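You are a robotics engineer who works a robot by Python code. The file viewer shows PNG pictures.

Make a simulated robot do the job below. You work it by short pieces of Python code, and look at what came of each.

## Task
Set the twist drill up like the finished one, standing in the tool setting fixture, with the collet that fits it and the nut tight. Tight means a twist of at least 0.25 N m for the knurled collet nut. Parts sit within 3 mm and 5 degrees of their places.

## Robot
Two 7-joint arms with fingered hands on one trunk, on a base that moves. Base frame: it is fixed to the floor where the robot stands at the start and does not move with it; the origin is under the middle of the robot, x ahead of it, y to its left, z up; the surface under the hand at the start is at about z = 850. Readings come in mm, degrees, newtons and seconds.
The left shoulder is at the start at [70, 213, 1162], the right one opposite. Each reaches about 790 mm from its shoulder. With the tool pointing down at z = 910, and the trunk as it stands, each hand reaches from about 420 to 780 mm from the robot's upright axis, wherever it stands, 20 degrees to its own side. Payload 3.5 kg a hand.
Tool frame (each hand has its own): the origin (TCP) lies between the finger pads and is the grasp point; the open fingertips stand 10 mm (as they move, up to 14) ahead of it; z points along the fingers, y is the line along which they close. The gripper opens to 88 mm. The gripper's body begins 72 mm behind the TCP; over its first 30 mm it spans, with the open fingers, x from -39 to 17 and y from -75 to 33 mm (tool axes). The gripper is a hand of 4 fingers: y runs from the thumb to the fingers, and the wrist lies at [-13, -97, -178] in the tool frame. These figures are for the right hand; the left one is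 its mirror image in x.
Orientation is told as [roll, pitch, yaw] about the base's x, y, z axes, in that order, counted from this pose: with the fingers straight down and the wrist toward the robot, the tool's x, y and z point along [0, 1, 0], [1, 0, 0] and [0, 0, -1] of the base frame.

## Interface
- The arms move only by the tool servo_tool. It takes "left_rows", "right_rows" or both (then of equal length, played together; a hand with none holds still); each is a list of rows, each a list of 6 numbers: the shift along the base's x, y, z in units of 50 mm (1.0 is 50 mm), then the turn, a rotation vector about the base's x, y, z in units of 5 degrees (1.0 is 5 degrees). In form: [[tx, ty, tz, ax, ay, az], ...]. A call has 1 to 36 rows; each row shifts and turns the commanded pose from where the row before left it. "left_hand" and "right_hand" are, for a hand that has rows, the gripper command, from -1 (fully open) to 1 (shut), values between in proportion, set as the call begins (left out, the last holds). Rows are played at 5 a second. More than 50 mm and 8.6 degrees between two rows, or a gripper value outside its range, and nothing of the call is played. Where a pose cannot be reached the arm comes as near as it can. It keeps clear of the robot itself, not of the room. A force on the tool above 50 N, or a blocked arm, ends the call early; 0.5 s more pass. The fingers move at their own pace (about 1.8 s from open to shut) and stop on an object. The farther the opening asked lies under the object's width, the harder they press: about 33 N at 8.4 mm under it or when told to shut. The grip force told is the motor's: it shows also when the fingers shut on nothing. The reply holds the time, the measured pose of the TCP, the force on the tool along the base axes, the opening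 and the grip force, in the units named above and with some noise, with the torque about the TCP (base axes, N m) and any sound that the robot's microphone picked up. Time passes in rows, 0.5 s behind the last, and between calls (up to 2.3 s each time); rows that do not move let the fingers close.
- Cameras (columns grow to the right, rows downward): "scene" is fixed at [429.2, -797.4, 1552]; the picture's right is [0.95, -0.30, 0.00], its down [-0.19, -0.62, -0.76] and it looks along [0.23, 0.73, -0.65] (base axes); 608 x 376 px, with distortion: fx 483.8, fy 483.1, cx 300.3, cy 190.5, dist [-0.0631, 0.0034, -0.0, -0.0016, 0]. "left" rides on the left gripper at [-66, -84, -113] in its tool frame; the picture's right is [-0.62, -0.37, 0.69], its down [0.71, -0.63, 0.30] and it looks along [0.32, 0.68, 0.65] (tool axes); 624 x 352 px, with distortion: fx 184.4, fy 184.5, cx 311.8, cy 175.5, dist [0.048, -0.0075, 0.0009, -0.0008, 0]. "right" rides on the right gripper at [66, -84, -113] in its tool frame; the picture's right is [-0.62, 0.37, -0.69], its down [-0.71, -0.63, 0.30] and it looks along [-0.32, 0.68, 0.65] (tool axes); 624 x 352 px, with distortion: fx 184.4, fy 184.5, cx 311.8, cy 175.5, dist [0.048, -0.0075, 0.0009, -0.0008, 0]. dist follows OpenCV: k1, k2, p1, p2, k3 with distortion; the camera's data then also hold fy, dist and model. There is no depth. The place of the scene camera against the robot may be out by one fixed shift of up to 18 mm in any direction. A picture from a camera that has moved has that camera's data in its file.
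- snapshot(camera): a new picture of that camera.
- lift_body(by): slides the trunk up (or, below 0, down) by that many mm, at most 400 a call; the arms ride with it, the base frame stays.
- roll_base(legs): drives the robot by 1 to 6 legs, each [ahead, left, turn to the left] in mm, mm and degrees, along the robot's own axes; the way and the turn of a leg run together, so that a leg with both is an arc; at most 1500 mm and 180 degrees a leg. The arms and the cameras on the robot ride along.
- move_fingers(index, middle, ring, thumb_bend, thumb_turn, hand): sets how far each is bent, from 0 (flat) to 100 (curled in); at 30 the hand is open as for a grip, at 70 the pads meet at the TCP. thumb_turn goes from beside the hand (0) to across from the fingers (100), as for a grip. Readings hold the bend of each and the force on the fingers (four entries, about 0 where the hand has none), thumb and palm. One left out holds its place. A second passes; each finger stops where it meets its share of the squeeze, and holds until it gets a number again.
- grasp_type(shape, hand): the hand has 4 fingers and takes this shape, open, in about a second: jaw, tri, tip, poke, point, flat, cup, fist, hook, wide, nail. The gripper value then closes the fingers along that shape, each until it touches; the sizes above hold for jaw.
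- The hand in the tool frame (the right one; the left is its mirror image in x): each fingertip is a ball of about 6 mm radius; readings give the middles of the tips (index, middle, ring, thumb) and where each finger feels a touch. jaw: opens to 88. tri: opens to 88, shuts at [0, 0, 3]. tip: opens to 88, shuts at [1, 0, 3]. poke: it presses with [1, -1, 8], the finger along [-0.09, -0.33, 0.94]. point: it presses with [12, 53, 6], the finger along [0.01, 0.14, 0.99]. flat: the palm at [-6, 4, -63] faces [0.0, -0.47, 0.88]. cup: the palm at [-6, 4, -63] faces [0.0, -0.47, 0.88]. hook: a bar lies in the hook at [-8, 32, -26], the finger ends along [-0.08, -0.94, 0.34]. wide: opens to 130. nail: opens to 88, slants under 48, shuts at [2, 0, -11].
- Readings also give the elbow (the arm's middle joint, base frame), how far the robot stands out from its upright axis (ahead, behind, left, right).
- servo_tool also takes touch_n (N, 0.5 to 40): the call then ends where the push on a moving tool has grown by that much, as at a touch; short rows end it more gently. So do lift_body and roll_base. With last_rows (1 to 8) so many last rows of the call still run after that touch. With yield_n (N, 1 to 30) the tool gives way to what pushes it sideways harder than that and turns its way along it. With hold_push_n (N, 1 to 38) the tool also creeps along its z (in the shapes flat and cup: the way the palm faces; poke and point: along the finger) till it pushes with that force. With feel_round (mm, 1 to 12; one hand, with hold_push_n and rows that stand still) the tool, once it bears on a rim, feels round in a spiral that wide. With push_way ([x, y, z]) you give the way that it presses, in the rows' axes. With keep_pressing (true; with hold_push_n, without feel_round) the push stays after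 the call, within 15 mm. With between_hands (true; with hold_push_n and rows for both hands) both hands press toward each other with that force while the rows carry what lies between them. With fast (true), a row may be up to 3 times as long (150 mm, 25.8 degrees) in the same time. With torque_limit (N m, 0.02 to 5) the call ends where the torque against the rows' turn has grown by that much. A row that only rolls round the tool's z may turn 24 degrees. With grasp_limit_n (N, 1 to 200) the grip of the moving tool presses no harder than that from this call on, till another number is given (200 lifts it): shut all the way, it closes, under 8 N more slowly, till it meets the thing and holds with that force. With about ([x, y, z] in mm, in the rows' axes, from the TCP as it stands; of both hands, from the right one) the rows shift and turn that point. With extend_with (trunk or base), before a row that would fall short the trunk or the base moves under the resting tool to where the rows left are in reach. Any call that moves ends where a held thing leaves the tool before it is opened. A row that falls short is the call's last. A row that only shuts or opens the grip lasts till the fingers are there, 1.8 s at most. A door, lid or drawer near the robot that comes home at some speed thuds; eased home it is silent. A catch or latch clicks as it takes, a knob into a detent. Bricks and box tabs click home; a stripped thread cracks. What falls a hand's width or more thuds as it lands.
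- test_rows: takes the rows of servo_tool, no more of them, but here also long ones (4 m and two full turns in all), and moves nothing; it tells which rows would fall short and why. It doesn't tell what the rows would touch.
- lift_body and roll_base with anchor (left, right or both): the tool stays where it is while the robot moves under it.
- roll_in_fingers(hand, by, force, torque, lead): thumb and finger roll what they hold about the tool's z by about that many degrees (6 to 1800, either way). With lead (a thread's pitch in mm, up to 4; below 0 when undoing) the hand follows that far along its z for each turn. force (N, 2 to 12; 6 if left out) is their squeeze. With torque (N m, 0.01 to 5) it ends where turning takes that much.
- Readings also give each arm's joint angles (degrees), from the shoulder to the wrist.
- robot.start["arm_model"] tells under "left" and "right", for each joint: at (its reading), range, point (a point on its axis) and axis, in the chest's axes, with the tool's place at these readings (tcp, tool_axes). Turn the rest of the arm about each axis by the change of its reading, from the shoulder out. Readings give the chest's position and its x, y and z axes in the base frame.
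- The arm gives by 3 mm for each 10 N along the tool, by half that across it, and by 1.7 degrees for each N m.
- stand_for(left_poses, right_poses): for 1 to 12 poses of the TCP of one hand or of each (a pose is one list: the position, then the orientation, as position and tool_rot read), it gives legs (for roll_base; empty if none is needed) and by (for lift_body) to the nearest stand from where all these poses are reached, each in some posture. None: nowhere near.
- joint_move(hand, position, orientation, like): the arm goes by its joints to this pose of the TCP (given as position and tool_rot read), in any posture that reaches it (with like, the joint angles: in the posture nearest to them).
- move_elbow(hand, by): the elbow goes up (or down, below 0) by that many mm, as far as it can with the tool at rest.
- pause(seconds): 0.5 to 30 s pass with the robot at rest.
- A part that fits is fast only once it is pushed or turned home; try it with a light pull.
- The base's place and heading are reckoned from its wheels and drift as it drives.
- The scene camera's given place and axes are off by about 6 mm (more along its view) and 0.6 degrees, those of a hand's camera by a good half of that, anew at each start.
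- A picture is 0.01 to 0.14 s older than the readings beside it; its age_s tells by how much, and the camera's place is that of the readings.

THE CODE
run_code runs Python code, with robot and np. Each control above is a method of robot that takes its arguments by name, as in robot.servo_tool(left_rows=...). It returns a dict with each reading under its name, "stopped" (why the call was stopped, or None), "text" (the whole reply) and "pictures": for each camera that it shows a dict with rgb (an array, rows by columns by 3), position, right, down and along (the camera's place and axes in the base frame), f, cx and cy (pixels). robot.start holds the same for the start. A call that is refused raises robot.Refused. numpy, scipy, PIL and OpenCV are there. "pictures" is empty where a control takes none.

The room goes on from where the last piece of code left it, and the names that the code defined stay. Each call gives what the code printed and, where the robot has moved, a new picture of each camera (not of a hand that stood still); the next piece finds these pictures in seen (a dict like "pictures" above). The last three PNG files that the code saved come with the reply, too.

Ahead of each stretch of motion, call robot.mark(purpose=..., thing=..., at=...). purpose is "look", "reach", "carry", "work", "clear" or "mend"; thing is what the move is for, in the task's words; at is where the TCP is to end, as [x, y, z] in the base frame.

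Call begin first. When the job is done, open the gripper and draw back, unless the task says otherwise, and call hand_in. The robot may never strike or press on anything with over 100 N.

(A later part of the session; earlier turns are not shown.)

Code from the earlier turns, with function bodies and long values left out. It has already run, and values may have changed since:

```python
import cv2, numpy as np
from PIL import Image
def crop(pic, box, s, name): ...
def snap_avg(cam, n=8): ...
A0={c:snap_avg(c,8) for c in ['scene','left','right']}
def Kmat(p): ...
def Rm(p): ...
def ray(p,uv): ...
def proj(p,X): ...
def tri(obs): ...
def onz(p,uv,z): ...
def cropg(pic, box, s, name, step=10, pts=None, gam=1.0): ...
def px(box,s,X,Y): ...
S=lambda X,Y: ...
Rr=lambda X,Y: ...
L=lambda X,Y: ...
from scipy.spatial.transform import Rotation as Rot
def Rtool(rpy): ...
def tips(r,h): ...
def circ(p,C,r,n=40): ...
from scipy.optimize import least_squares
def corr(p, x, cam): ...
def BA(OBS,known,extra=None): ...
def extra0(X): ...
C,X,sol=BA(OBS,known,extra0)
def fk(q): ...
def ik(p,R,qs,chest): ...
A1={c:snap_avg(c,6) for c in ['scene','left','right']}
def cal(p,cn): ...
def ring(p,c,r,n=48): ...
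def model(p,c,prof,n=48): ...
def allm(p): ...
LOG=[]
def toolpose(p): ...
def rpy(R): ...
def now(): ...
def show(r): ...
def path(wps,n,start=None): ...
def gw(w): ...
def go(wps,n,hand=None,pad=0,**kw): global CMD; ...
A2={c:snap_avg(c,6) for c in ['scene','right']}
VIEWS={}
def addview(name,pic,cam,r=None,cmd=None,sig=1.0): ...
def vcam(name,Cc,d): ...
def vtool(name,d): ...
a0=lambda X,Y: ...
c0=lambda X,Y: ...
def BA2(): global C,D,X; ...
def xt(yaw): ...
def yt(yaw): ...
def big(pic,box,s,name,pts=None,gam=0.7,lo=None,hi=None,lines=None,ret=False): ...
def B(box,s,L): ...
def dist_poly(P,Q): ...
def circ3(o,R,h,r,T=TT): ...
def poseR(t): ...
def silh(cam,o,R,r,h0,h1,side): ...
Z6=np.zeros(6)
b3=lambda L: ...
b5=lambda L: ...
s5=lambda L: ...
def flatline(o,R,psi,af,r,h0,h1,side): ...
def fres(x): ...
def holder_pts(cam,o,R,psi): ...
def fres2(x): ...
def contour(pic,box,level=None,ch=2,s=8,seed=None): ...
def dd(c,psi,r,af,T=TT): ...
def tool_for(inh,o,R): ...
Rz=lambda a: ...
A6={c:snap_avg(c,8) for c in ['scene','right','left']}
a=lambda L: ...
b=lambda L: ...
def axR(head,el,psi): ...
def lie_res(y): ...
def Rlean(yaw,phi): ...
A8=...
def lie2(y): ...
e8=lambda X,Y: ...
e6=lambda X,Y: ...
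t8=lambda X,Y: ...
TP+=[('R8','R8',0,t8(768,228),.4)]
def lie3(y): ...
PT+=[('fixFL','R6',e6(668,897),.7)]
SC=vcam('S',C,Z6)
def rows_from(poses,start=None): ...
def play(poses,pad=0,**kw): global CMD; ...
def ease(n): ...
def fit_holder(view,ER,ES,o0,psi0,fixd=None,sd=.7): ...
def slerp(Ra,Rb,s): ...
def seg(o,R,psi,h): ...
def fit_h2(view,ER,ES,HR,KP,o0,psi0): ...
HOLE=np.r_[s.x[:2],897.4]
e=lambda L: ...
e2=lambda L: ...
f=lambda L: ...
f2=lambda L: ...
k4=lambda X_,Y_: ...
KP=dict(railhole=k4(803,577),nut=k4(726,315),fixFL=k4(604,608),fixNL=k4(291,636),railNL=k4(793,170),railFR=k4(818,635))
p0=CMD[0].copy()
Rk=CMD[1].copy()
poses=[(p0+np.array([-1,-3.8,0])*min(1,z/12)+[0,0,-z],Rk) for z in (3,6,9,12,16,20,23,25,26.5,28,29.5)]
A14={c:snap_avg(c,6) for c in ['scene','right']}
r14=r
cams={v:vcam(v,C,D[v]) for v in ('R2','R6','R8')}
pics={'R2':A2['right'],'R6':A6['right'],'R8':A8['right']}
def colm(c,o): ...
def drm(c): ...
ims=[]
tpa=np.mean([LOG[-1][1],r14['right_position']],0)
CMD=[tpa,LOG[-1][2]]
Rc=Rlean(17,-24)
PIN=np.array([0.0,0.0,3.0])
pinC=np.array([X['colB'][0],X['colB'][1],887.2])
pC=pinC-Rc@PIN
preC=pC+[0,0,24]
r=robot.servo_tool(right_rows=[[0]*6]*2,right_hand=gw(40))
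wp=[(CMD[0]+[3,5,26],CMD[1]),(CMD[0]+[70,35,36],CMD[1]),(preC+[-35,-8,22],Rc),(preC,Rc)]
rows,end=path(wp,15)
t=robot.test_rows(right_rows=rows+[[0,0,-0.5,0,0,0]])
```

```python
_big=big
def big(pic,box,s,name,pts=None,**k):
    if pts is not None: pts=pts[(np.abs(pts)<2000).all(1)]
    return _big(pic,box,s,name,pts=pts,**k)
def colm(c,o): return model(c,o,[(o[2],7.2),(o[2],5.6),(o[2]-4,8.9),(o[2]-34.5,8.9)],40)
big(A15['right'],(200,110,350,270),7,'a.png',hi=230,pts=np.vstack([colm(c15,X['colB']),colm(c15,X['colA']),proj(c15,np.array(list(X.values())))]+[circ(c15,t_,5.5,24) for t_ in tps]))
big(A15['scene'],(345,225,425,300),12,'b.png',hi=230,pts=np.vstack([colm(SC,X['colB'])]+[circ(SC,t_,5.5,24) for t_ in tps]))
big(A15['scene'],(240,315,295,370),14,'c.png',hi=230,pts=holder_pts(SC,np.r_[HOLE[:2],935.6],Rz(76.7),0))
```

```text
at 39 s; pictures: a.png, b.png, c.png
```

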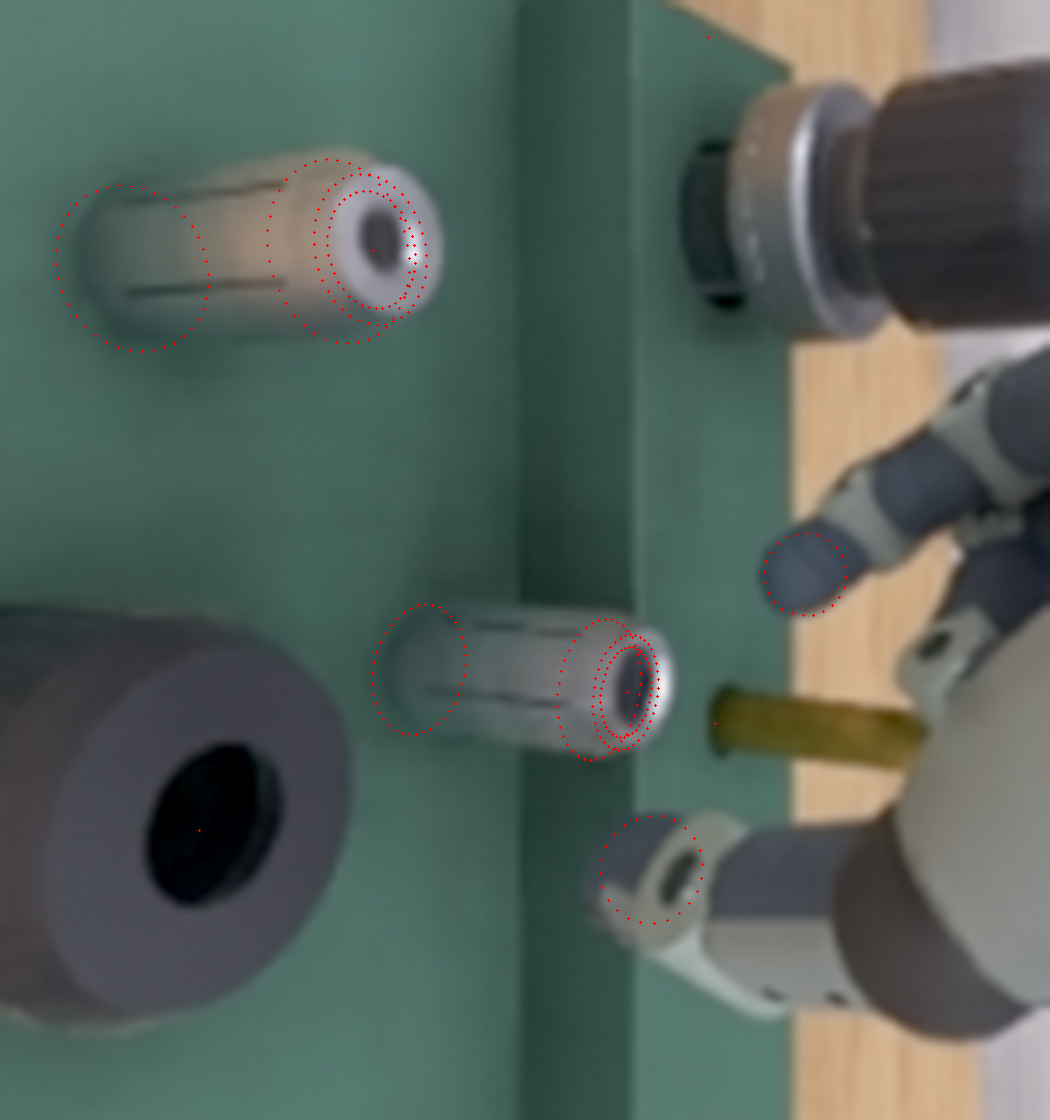

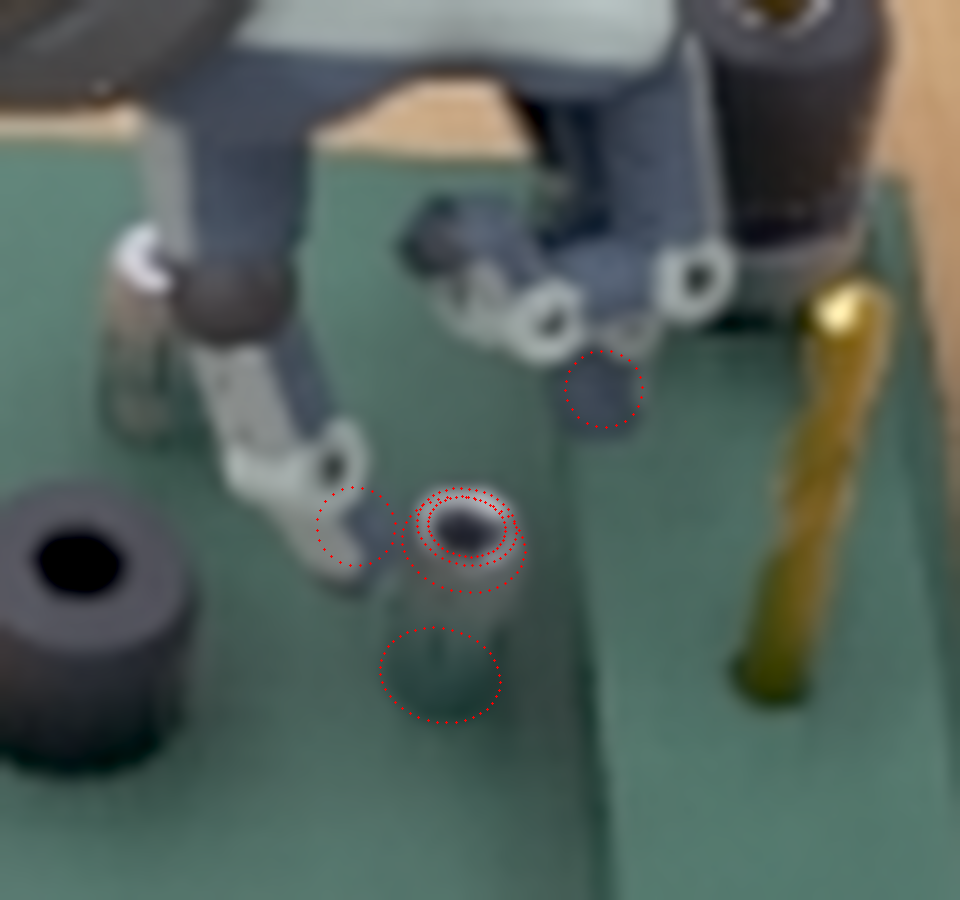

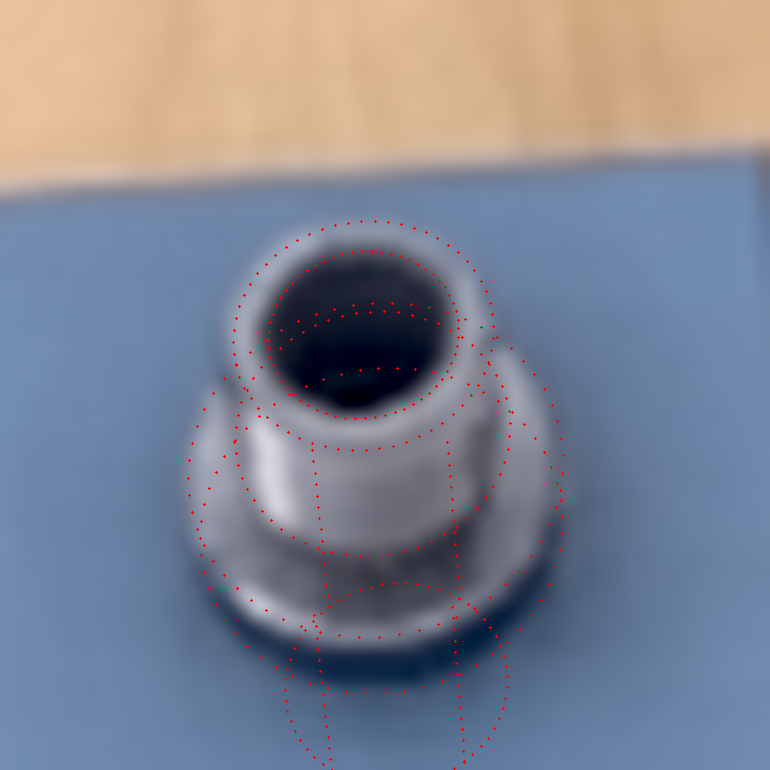

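```python
k7=lambda X_,Y_: px((200,110),7,X_,Y_)
PT+=[(k,'R15',k7(*uv),.4) for k,uv in dict(colA=(385,241),colB=(636,686),nut=(214,824),drillbase=(725,722)).items()]
PT+=[(k,'R12',uv,.6) for k,uv in KP.items() if k not in('fixNL',)]
TP+=[('R15','R15',0,k7(799,574),.4),('R15','S',0,px((345,225),12,597,396),.5)]
VIEWS['R15']['sig']=1.0; VIEWS['R12']['sig']=1.0
BA2(); SC=vcam('S',C,Z6)
tp,tR=vtool('R15',D['R15']); print(tp,CMD[0])
CMD=[tp.copy(),tR.copy()]
pinC=np.array([X['colB'][0],X['colB'][1],X['colB'][2]-7.3]); pC=pinC-tR@np.array([0.2,0.0,3.0]); print(pC)
robot.mark(purpose="reach",thing="collet",at=pC.round().tolist())
r=go([(pC,tR)],4)
r=robot.servo_tool(right_rows=[[0]*6]*4,right_hand=1,grasp_limit_n=7); show(r)
A16={c:snap_avg(c,4) for c in ['scene','right']}; r16=r
addview('R16',A16['right'],'right',r16,CMD[0],sig=.8); c16=vcam('R16',C,Z6)
big(A16['right'],(250,165,350,255),10,'a.png',hi=200,pts=colm(c16,X['colB']))
big(A16['scene'],(355,240,415,295),14,'b.png',hi=200,pts=colm(SC,X['colB']))
```

```text
big ('trayNR', 'R0', array([276.61, 167.17])) [0.87 2.05]
big ('railNR', 'L0', array([564.,   4.])) [ 0.03 -2.18]
big ('R0', 'R0', 1) [-1.93 -0.25]
big ('R15', 'R15', 0) [1.85 0.04]
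cost 39.416540912853975
[[-11.26  10.82 -10.41   0.73   0.02  -0.09]
 [ -2.31  -0.67  -1.94   0.22   0.01  -0.15]
 [  0.14  -3.13  -1.43  -0.1   -0.13   0.23]]
R0 [ 0.32  0.58 -0.31  0.04  0.    0.  ] [ 376.53 -418.28 1097.64]
L0 [ 0.05 -0.82  1.6  -0.    0.    0.  ] 
R1 [ 0.63 -0.12 -0.38 -0.05  0.02  0.02] [ 461.   -442.99 1097.96]
L1 [ 0.11 -0.14 -0.2   0.   -0.   -0.  ] 
R2 [-0.36  0.47  0.43 -0.01 -0.   -0.07] [ 719.99 -437.23  963.75]
R3 [0. 0. 0. 0. 0. 0.] [ 721.08 -436.4   922.49]
R5 [ 0.55 -0.09  0.15 -0.   -0.02  0.  ] [ 721.74 -437.04  977.17]
R6 [-0.18  0.19  0.2   0.03  0.01  0.02] [ 595.52 -433.62  997.16]
R8 [ 0.12 -0.27 -0.14 -0.    0.04 -0.05] [ 637.99 -554.18  894.11]
R10 [-0. -0. -0.  0. -0. -0.] [ 640.88 -537.2   875.42]
R11 [-0.  0.  0. -0.  0. -0.] [ 660.47 -479.89  923.09]
R12 [-0.78  0.08 -0.03  0.02 -0.03  0.05] [ 475.76 -433.58  969.04]
R15 [-0.44 -0.27 -0.78  0.01  0.01  0.01] [ 711.09 -334.33  912.3 ]
colA [ 691.41 -272.61  894.45]
colB [ 712.25 -335.08  894.75]
drillapex [ 748.88 -364.29  964.54]
drillbase [ 748.55 -364.67  881.26]
drilltip [ 746.74 -363.89  962.96]
finnut [ 776.82 -290.07  941.63]
fintip [ 775.54 -289.79 1000.4 ]
fixFL [ 531.72 -400.23  898.01]
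fixNL [ 444.96 -379.6   897.1 ]
fixhole [ 478.15 -432.18  898.17]
holdtop [ 719.84 -438.46  931.02]
nut [ 659.21 -318.1   886.92]
railFR [ 731.92 -476.42  880.28]
railNL [ 765.37 -252.41  880.38]
railNR [ 685.07 -458.94  880.26]
railhole [ 719.27 -438.68  880.36]
trayFL [ 828.76 -262.62  856.76]
trayFR [ 739.64 -492.51  856.69]
trayNL [ 671.47 -202.5   856.64]
trayNR [ 582.66 -433.41  855.96]
[ 711.09 -334.33  912.3 ] [ 711.47 -333.96  913.94]
[ 711.95 -334.09  890.27]
t 40.1 stop None | cam-tcp [ 711.98 -332.79  890.57] [-23.73   0.03  17.17] | read [711.2, -332.9, 891.5] [-23.8, 0.0, 17.1]
 F [-0.7, 0.1, 1.4] T [0.04, -0.03, 0.03] w 33.3 grip 0.1 ff [1.5, 0.0, 0.0, 0.0, 0.0, 0.1]
 tips [[0.5, 21.5, 3.1], [-6.8, -3.5, -38.9], [-21.0, -6.2, -46.2], [0.1, -23.3, 2.8]] q [118.2, -8.1, -24.2, 88.7, -14.4, 11.9, -17.6]
 >> right_touch: [[0.7, 23.1, 10.3], -, -, -]
 >> right joints allow a turn about the tool's z of: [120.0, -80.0]
t 42.4 stop None | cam-tcp [ 712.3  -333.28  890.14] [-23.74   0.07  17.14] | read [711.5, -333.4, 891.1] [-23.8, 0.0, 17.1]
 F [-0.5, -0.2, -0.8] T [-0.01, 0.02, 0.01] w 13.0 grip 6.8 ff [6.1, 0.0, 0.0, 0.1, 5.9, 0.1]
 tips [[-0.9, 13.9, 3.2], [-6.4, -1.2, -48.3], [-20.9, -4.6, -54.0], [-0.1, -11.8, 2.1]] q [118.1, -8.1, -24.2, 88.7, -14.4, 11.9, -17.6]
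 >> right_mean force: [-0.27, 0.01, 0.07]
 >> right_touch: [[1.0, 9.9, 3.1], -, -, [0.9, -7.8, 2.4]]
 >> right joints allow a turn about the tool's z of: [120.0, -80.0]
at 42 s; pictures: scene, right, a.png, b.png
```

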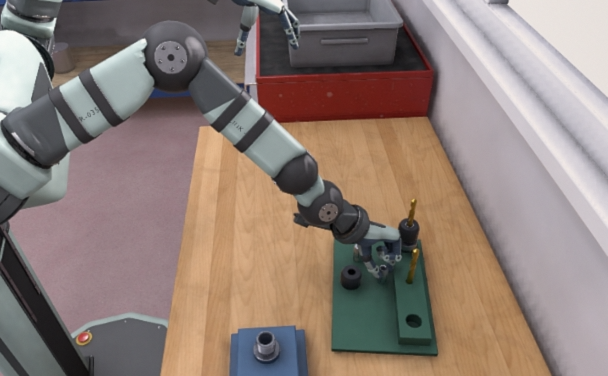

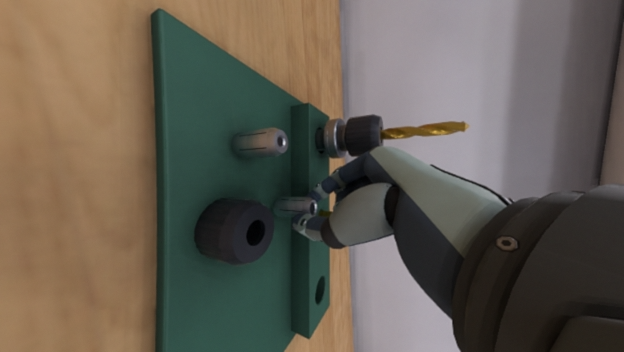

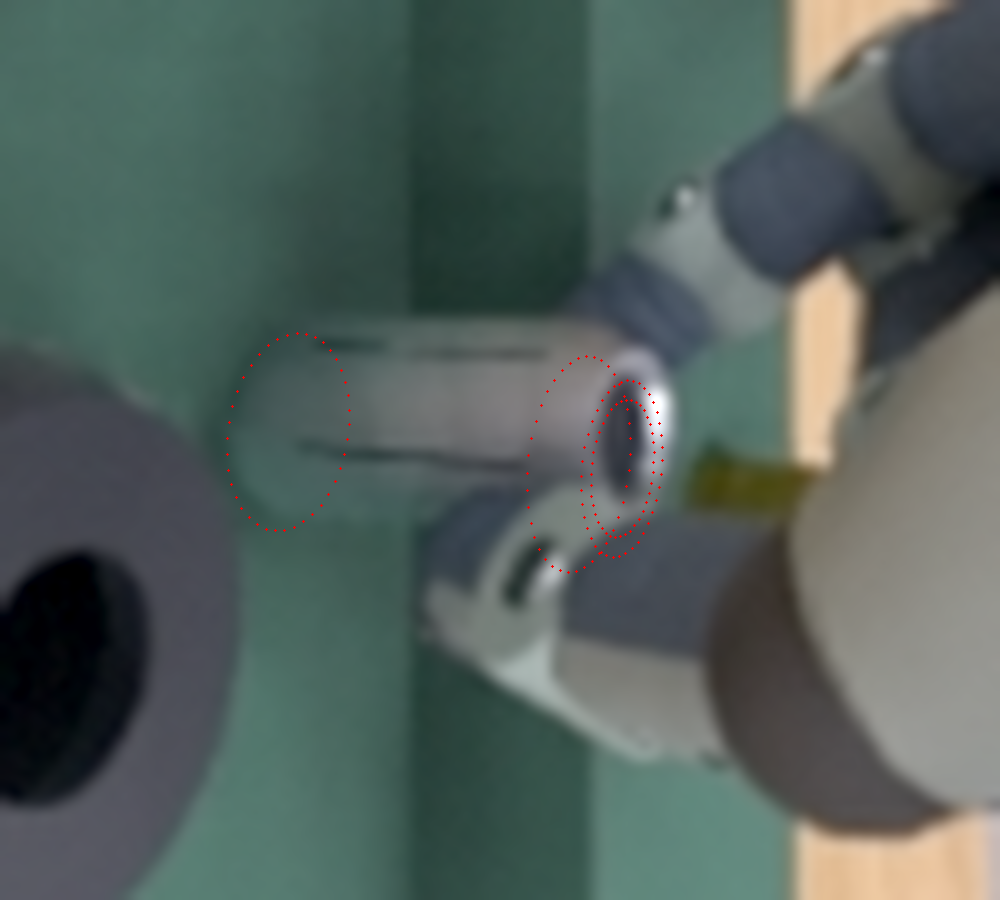

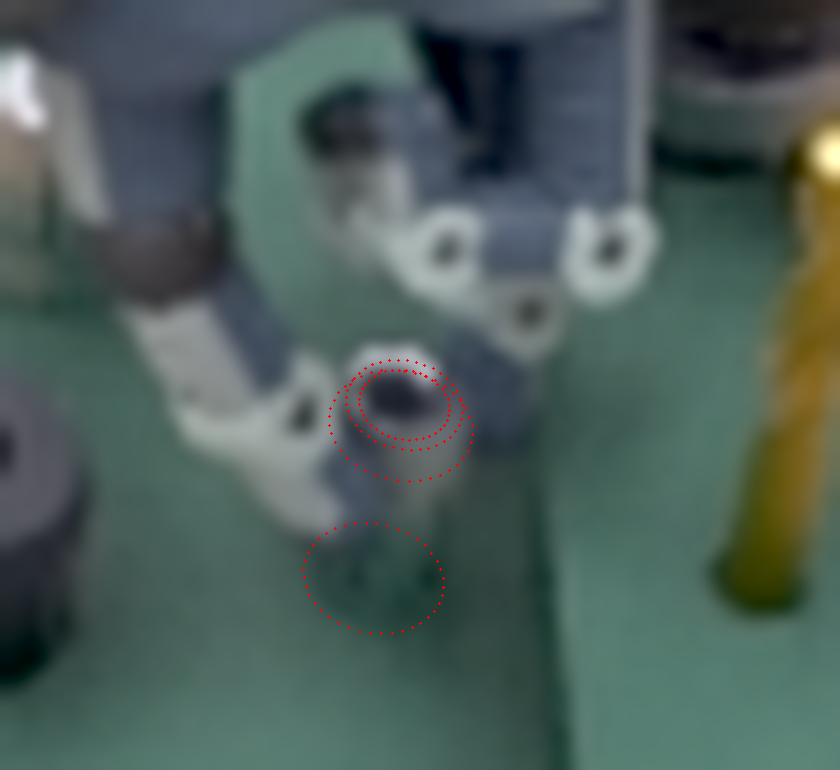

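```python
def fit_cyl(cams_edges,o0,extra=None,t0=(0,0),sig_t=4.):
    # edges: (cam, kind, params, points, sigma)
    def res(y):
        o=y[:3]; R=poseR(y[3:5]); r=[(y[3:5]-t0)/sig_t,(y[:3]-o0)/5]
        for cam,k,pr,P_,sg in cams_edges:
            if k=='c': r.append(dist_poly(P_,proj(cam,circ3(o,R,*pr)))/sg)
            elif k=='p': r.append((proj(cam,o+R[:,2]*pr)[0]-P_)/sg)
            else:
                Q=min([silh(cam,o,R,pr,40,-130,sd_) for sd_ in(-1,1)],key=lambda Q:np.abs(dist_poly(P_,Q)).sum()); r.append(dist_poly(P_,Q)/sg)
        if extra: r.append(extra(o,R))
        return np.concatenate(r)
    s=least_squares(res,np.r_[o0,t0],loss='soft_l1'); y=s.x; sd=np.sqrt(np.diag(np.linalg.inv(s.jac.T@s.jac)))
    print('cost %.1f'%s.cost,'o',y[:3],'tilt',y[3:5],'sd',sd); print(np.round(s.fun[5:],1))
    return y[:3].copy(),poseR(y[3:5])
e=lambda L:B((250,165),10,L)
tp,tR=vtool('R16',Z6)
o,R=fit_cyl([(c16,'p',0,px((250,165),10,630,437),.5),(c16,'s',8.9,e([(330,318),(560,318)]),.4),(SC,'p',0,px((355,240),14,398,394),.4)],X['colB'],
   extra=lambda o,R:(o-38*R[:,2]-(X['colB']-[0,0,38]))/.7)
Cin=(tR.T@(o-tp),tR.T@R); print(Cin)
ti=B((240,315),14,[(262,335),(285,270),(360,240),(430,270),(455,325),(420,395),(355,415),(290,390)])
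ft=B((240,315),14,[(215,420),(210,520),(250,600),(360,640),(470,610),(540,520),(535,400)])
oH,RH=fit_cyl([(SC,'c',(0,9.7),ti,.4),(SC,'c',(-26,19.3),ft,.5)],[478,-432,936.5],extra=lambda o,R:[(o[2]-936.3)/.3],sig_t=.2)
pT,RT=tool_for(Cin,[oH[0],oH[1],oH[2]+45],np.eye(3)); print(pT,rpy(RT))
CMD=[tp.copy(),tR.copy()]
wp=[(CMD[0]+[-2,0,25],CMD[1]),(CMD[0]+[-45,-17,70],slerp(CMD[1],RT,.4)),(pT+[45,18,8],RT),(pT,RT)]
rows,end=path(wp,16); print(np.abs(rows).max(0))
t=robot.test_rows(right_rows=rows+[[0,0,-0.7,0,0,0]]); print(t['text'])
if 'every row is in reach' in t['text']:
    robot.mark(purpose="carry",thing="collet",at=pT.round().tolist())
    r=go(wp,16)
    A17={c:snap_avg(c,8) for c in ['scene','right']}; r17=r
    addview('R17',A17['right'],'right',r17,CMD[0],sig=1.); c17=vcam('R17',C,Z6); tp,tR=vtool('R17',Z6); o=tp+tR@Cin[0]
    big(A17['right'],(205,170,335,250),9,'a.png',hi=220)
    big(A17['scene'],(240,300,295,365),16,'b.png',hi=220)
    big(A17['right'],(205,170,335,250),9,'c.png',hi=220,pts=np.vstack([colm(c17,o),holder_pts(c17,oH,Rz(76.7),0)]))
```

```text
cost 4.0 o [ 713.22 -332.45  894.99] tilt [-2.2   0.91] sd [0.78 0.6  0.57 1.37 1.58]
[-0.9 -0.5  0.3  1.7  0.8 -1.5  0.5  1.7  0.4]
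(array([-1.16,  1.57, -4.39]), array([[-0.26,  0.89, -0.37],
       [ 0.96,  0.29,  0.03],
       [ 0.13, -0.35, -0.93]]))
cost 6.2 o [ 477.86 -432.17  936.31] tilt [-0.02 -0.01] sd [0.29 0.39 0.3  0.2  0.2 ]
[ 0.5  1.7  1.5  0.3  0.1  0.3  0.  -0.1 -2.1 -2.   0.5  1.2  1.  -0.4 -1.1  0. ]
[ 476.63 -433.13  976.76] [-21.91  -1.46  17.1 ]
[0.48 0.22 0.32 0.08 0.03 0.  ]
every row is in reach
right fingertips at the last pose, as now bent (base frame): [[490.0, -431.0, 940.0], [470.0, -423.0, 990.0], [470.0, -434.0, 1000.0], [466.0, -438.0, 941.0]]
t 46.1 stop None | cam-tcp [ 477.25 -432.37  978.03] [-22.09  -1.42  17.27] | read [476.4, -432.2, 979.9] [-22.2, -1.4, 17.1]
 F [-0.2, -0.2, -0.6] T [0.0, -0.02, -0.02] w 13.3 grip 7.3 ff [5.9, 0.0, 0.0, 0.0, 5.9, 0.0]
 tips [[-0.9, 13.9, 3.2], [-7.2, -1.9, -48.9], [-21.0, -3.6, -54.7], [1.0, -12.2, 1.5]] q [151.8, 10.5, -49.9, 136.7, -41.0, 19.4, -69.7]
 >> right_touch: [[0.8, 9.3, 2.9], -, -, [2.0, -8.8, 2.1]]
 >> right joints allow a turn about the tool's z of: [30.0, -160.0]
at 46 s; pictures: scene, right, a.png, b.png, c.png
```

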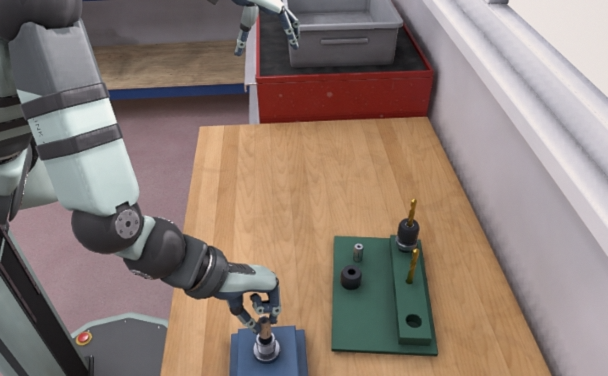

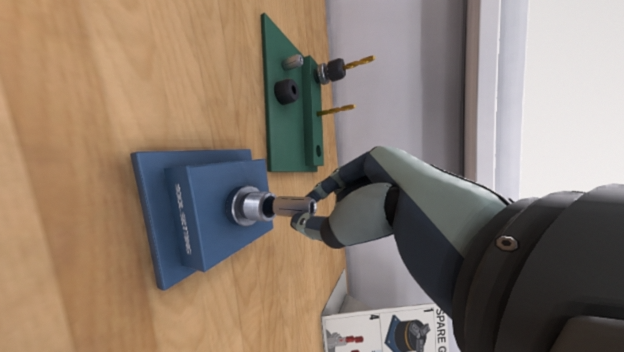

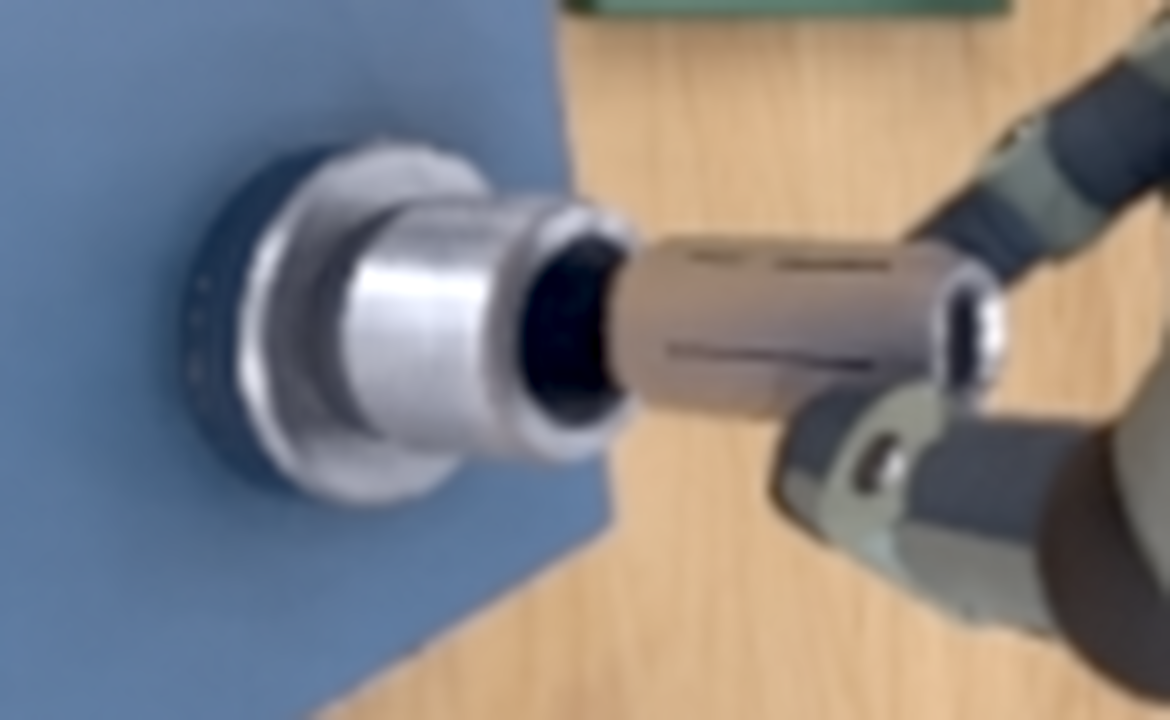

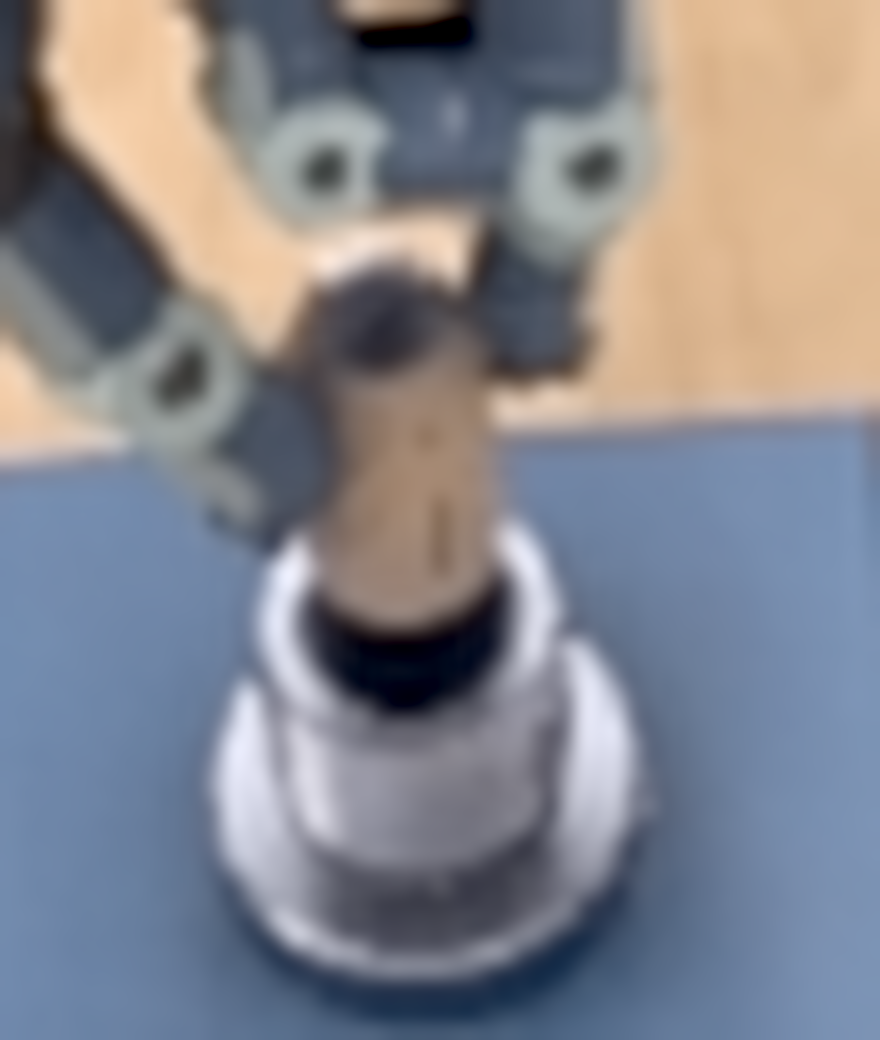

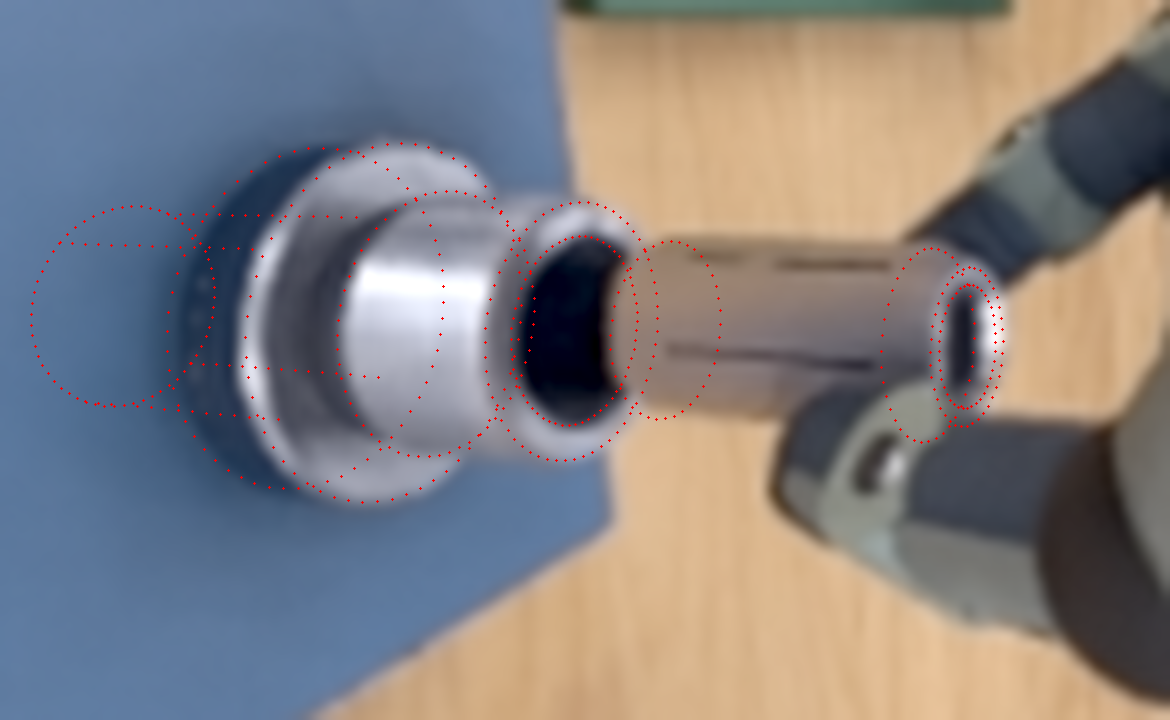

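```python
e=lambda L:B((205,170),9,L); f=lambda L:B((240,300),16,L)
o,R=fit_cyl([(c17,'p',0,px((205,170),9,968,337),.5),(c17,'s',8.8,e([(670,237),(780,238),(900,243)]),.3),(c17,'s',8.8,e([(660,408),(780,418)]),.3),(c17,'c',(-37,8.0),e([(607,330),(612,290),(615,380)]),.8),
 (SC,'p',0,px((240,300),16,382,320),.5),(SC,'s',8.8,f([(492,420),(500,520)]),.3),(SC,'s',8.8,f([(312,550)]),.3),(SC,'c',(-37,8.0),f([(340,612),(400,635),(460,615)]),.6)],o)
print('bottom - bore',o-38*R[:,2]-oH,'top - bore',o-oH)
Cin=(tR.T@(o-tp),tR.T@R); print(Cin)
```

```text
cost 5.3 o [ 477.99 -430.93  982.98] tilt [-0.28 -0.83] sd [0.51 0.41 0.44 0.94 1.02]
[ 0.1  0.6 -0.7  0.  -0.6  1.1  1.4 -1.1 -0.8 -0.4 -0.  -1.2  1.   1.5 -0.4  0.9  0.9  0.4]
bottom - bore [0.69 1.06 8.67] top - bore [ 0.14  1.24 46.67]
(array([-0.65,  1.78, -4.81]), array([[-0.27,  0.89, -0.37],
       [ 0.95,  0.3 ,  0.01],
       [ 0.12, -0.35, -0.93]]))
at 46 s; pictures: none, as the robot has not moved
```

```python
CMD=[tp.copy(),tR.copy()]
p0=CMD[0]+[-0.6,-1.1,0]
poses=[(p0+[0,0,-z],tR) for z in (2,5,8,11,14,18,22,26,29,30.5)]
robot.mark(purpose="carry",thing="collet",at=poses[-1][0].round().tolist())
r=play(poses,touch_n=2.5)
A18={c:snap_avg(c,4) for c in ['scene','right']}; r18=r
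big(A18['right'],(225,170,335,250),9,'a.png',hi=220)
big(A18['scene'],(240,300,295,365),14,'b.png',hi=220)
```

```text
t 48.6 stop None | cam-tcp [ 477.45 -434.86  947.56] [-22.14  -1.33  17.27] | read [477.5, -434.7, 948.1] [-22.2, -1.4, 17.1]
 F [1.3, 0.5, -0.3] T [0.01, -0.01, 0.02] w 13.3 grip 6.5 ff [6.8, 0.0, 0.0, 0.0, 5.7, 0.0]
 tips [[-0.9, 13.9, 3.2], [-7.2, -1.9, -48.9], [-21.0, -3.6, -54.7], [0.8, -11.1, 1.9]] q [146.9, 15.7, -47.8, 135.7, -41.7, 24.6, -73.3]
 >> right_touch: [[0.8, 9.8, 3.2], -, -, [0.4, -6.8, 1.8]]
 >> right joints allow a turn about the tool's z of: [30.0, -160.0]
at 49 s; pictures: scene, right, a.png, b.png
```

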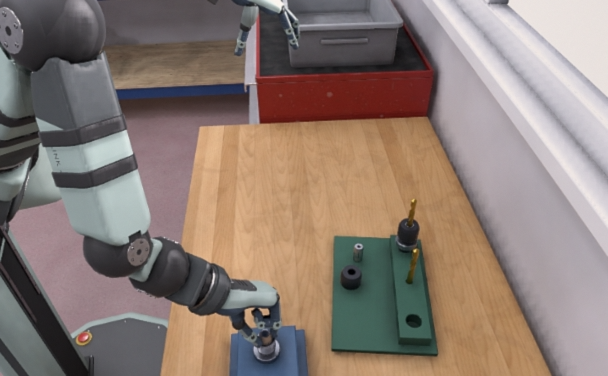

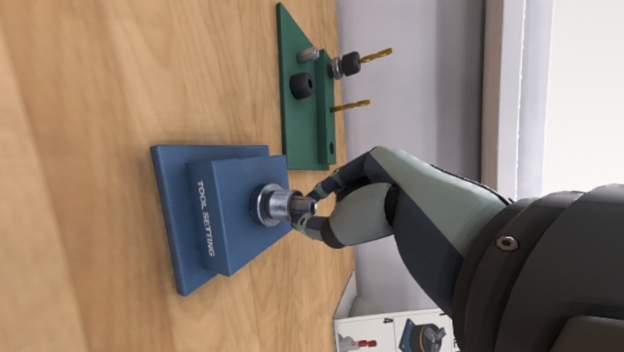

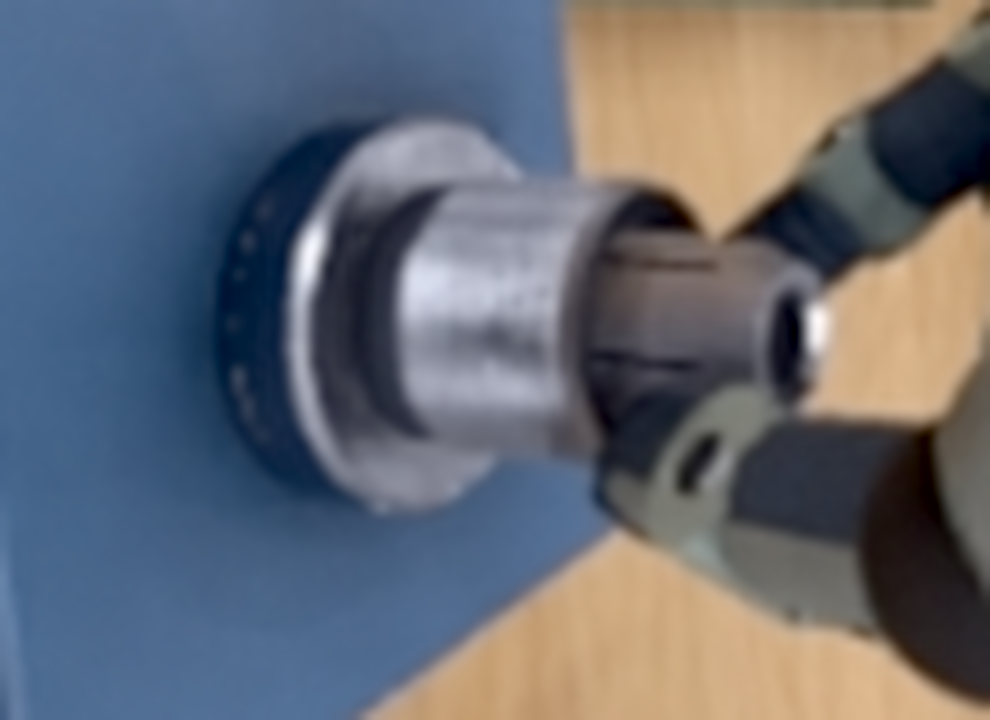

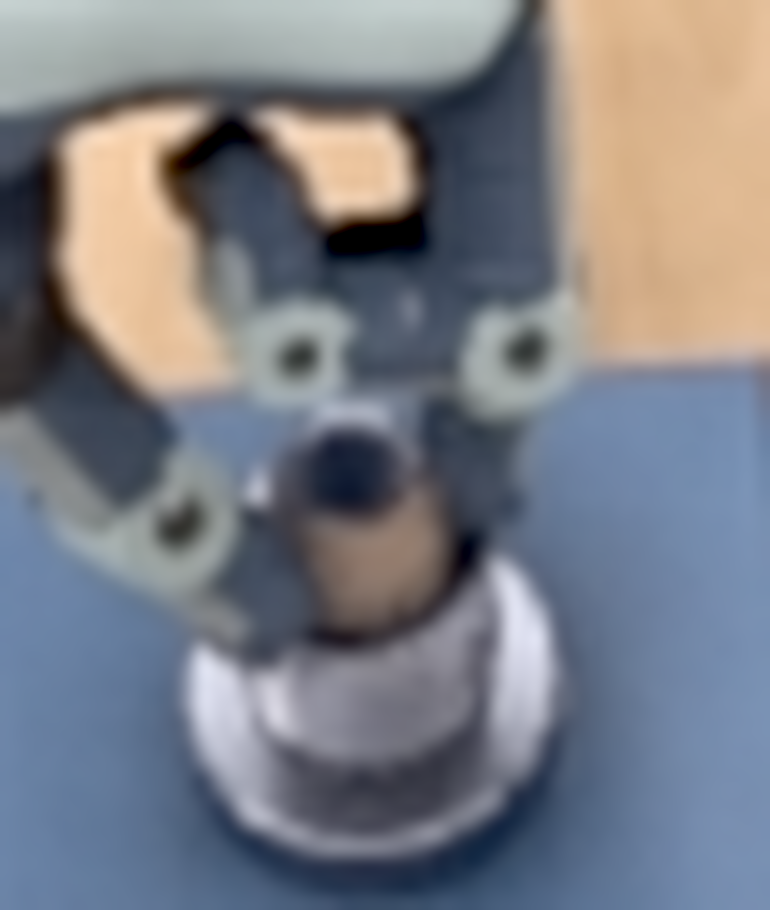

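```python
robot.mark(purpose="clear",thing="collet",at=(CMD[0]+[0,0,25]).round().tolist())
r=robot.servo_tool(right_rows=[[0]*6]*2,right_hand=gw(32)); show(r)
A19={c:snap_avg(c,6) for c in ['scene','right']}; r19=r
big(A19['right'],(225,170,335,250),9,'c.png',hi=220)
CMD=[np.mean([CMD[0],LOG[-1][1],LOG[-2][1],r['right_position']],0),CMD[1]]
addview('R19',A19['right'],'right',r19,CMD[0],sig=1.)
Rn=Rtool([0,0,0]); pN=np.array([X['nut'][0],X['nut'][1],X['nut'][2]-11.5])-Rn@np.array([0.2,0,3.0]); preN=pN+[0,0,27]
robot.mark(purpose="reach",thing="collet nut",at=preN.round().tolist())
wp=[(CMD[0]+[3,3,20],CMD[1]),(CMD[0]+[55,35,28],slerp(CMD[1],Rn,.35)),(preN+[-22,-12,25],slerp(CMD[1],Rn,.92)),(preN,Rn)]
rows,end=path(wp,14); print(np.abs(rows).max(0))
t=robot.test_rows(right_rows=rows+[[0,0,-0.55,0,0,0]]); print(t['text'])
if 'every row is in reach' in t['text'] and r['right_width']>27:
    r=go(wp,14,hand=gw(52))
    A20={c:snap_avg(c,6) for c in ['scene','right']}; r20=r
    addview('R20',A20['right'],'right',r20,CMD[0],sig=1.); c20=vcam('R20',C,Z6); tp,tR=vtool('R20',Z6)
    tps=[tp+tR@t_ for t_ in np.array(r['right_fingertips'])[[0,3]]]
    def nutm(c,o): return model(c,o,[(o[2],15),(o[2],6.8),(o[2]-4,17.7),(o[2]-30,17.7)],48)
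    big(A20['right'],(235,150,355,270),9,'a.png',hi=200,pts=np.vstack([nutm(c20,X['nut']),proj(c20,np.array(list(X.values())))]+[circ(c20,t_,5.5,24) for t_ in tps]))
    big(np.array(0) if False else A20['scene'],(240,315,295,370),14,'b.png',hi=230,pts=np.vstack([ring(SC,oH+[0,0,10],7.2),ring(SC,oH,13.2)]))
```

```text
t 50.1 stop None | cam-tcp [ 477.1  -435.21  947.54] [-22.15  -1.3   17.26] | read [477.1, -435.0, 948.2] [-22.2, -1.4, 17.1]
 F [-0.3, 0.4, -0.3] T [-0.01, 0.0, 0.01] w 31.8 grip 0.0 ff [0.0, 0.0, 0.0, 0.0, 0.0, 0.1]
 tips [[-0.2, 22.2, 2.7], [-7.4, -2.9, -40.0], [-21.2, -6.5, -46.9], [-0.6, -23.6, 1.5]] q [147.0, 15.7, -47.8, 135.7, -41.7, 24.6, -73.3]
 >> right_mean force: [0.26, 0.12, -0.16]
 >> right joints allow a turn about the tool's z of: [30.0, -160.0]
[0.45 0.27 0.22 0.68 0.15 0.53]
every row is in reach
right fingertips at the last pose, as now bent (base frame): [[681.0, -318.0, 875.0], [656.0, -325.0, 917.0], [652.0, -339.0, 924.0], [636.0, -318.0, 875.0]]
t 53.3 stop None | cam-tcp [ 658.21 -316.36  904.82] [ 0.23  0.22 -0.14] | read [658.5, -316.4, 904.7] [0.0, 0.1, -0.3]
 F [0.1, 0.4, 0.2] T [0.03, 0.02, -0.02] w 50.7 grip 0.1 ff [0.1, 0.0, 0.0, 0.0, 0.1, 0.0]
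 tips [[-0.1, 32.4, 3.2], [-7.4, -2.9, -40.0], [-21.2, -6.5, -46.9], [0.2, -31.9, 2.3]] q [127.2, -0.3, -21.8, 99.8, -22.0, 8.9, -3.0]
 >> right joints allow a turn about the tool's z of: [150.0, -80.0]
at 53 s; pictures: scene, right, c.png, a.png, b.png
```

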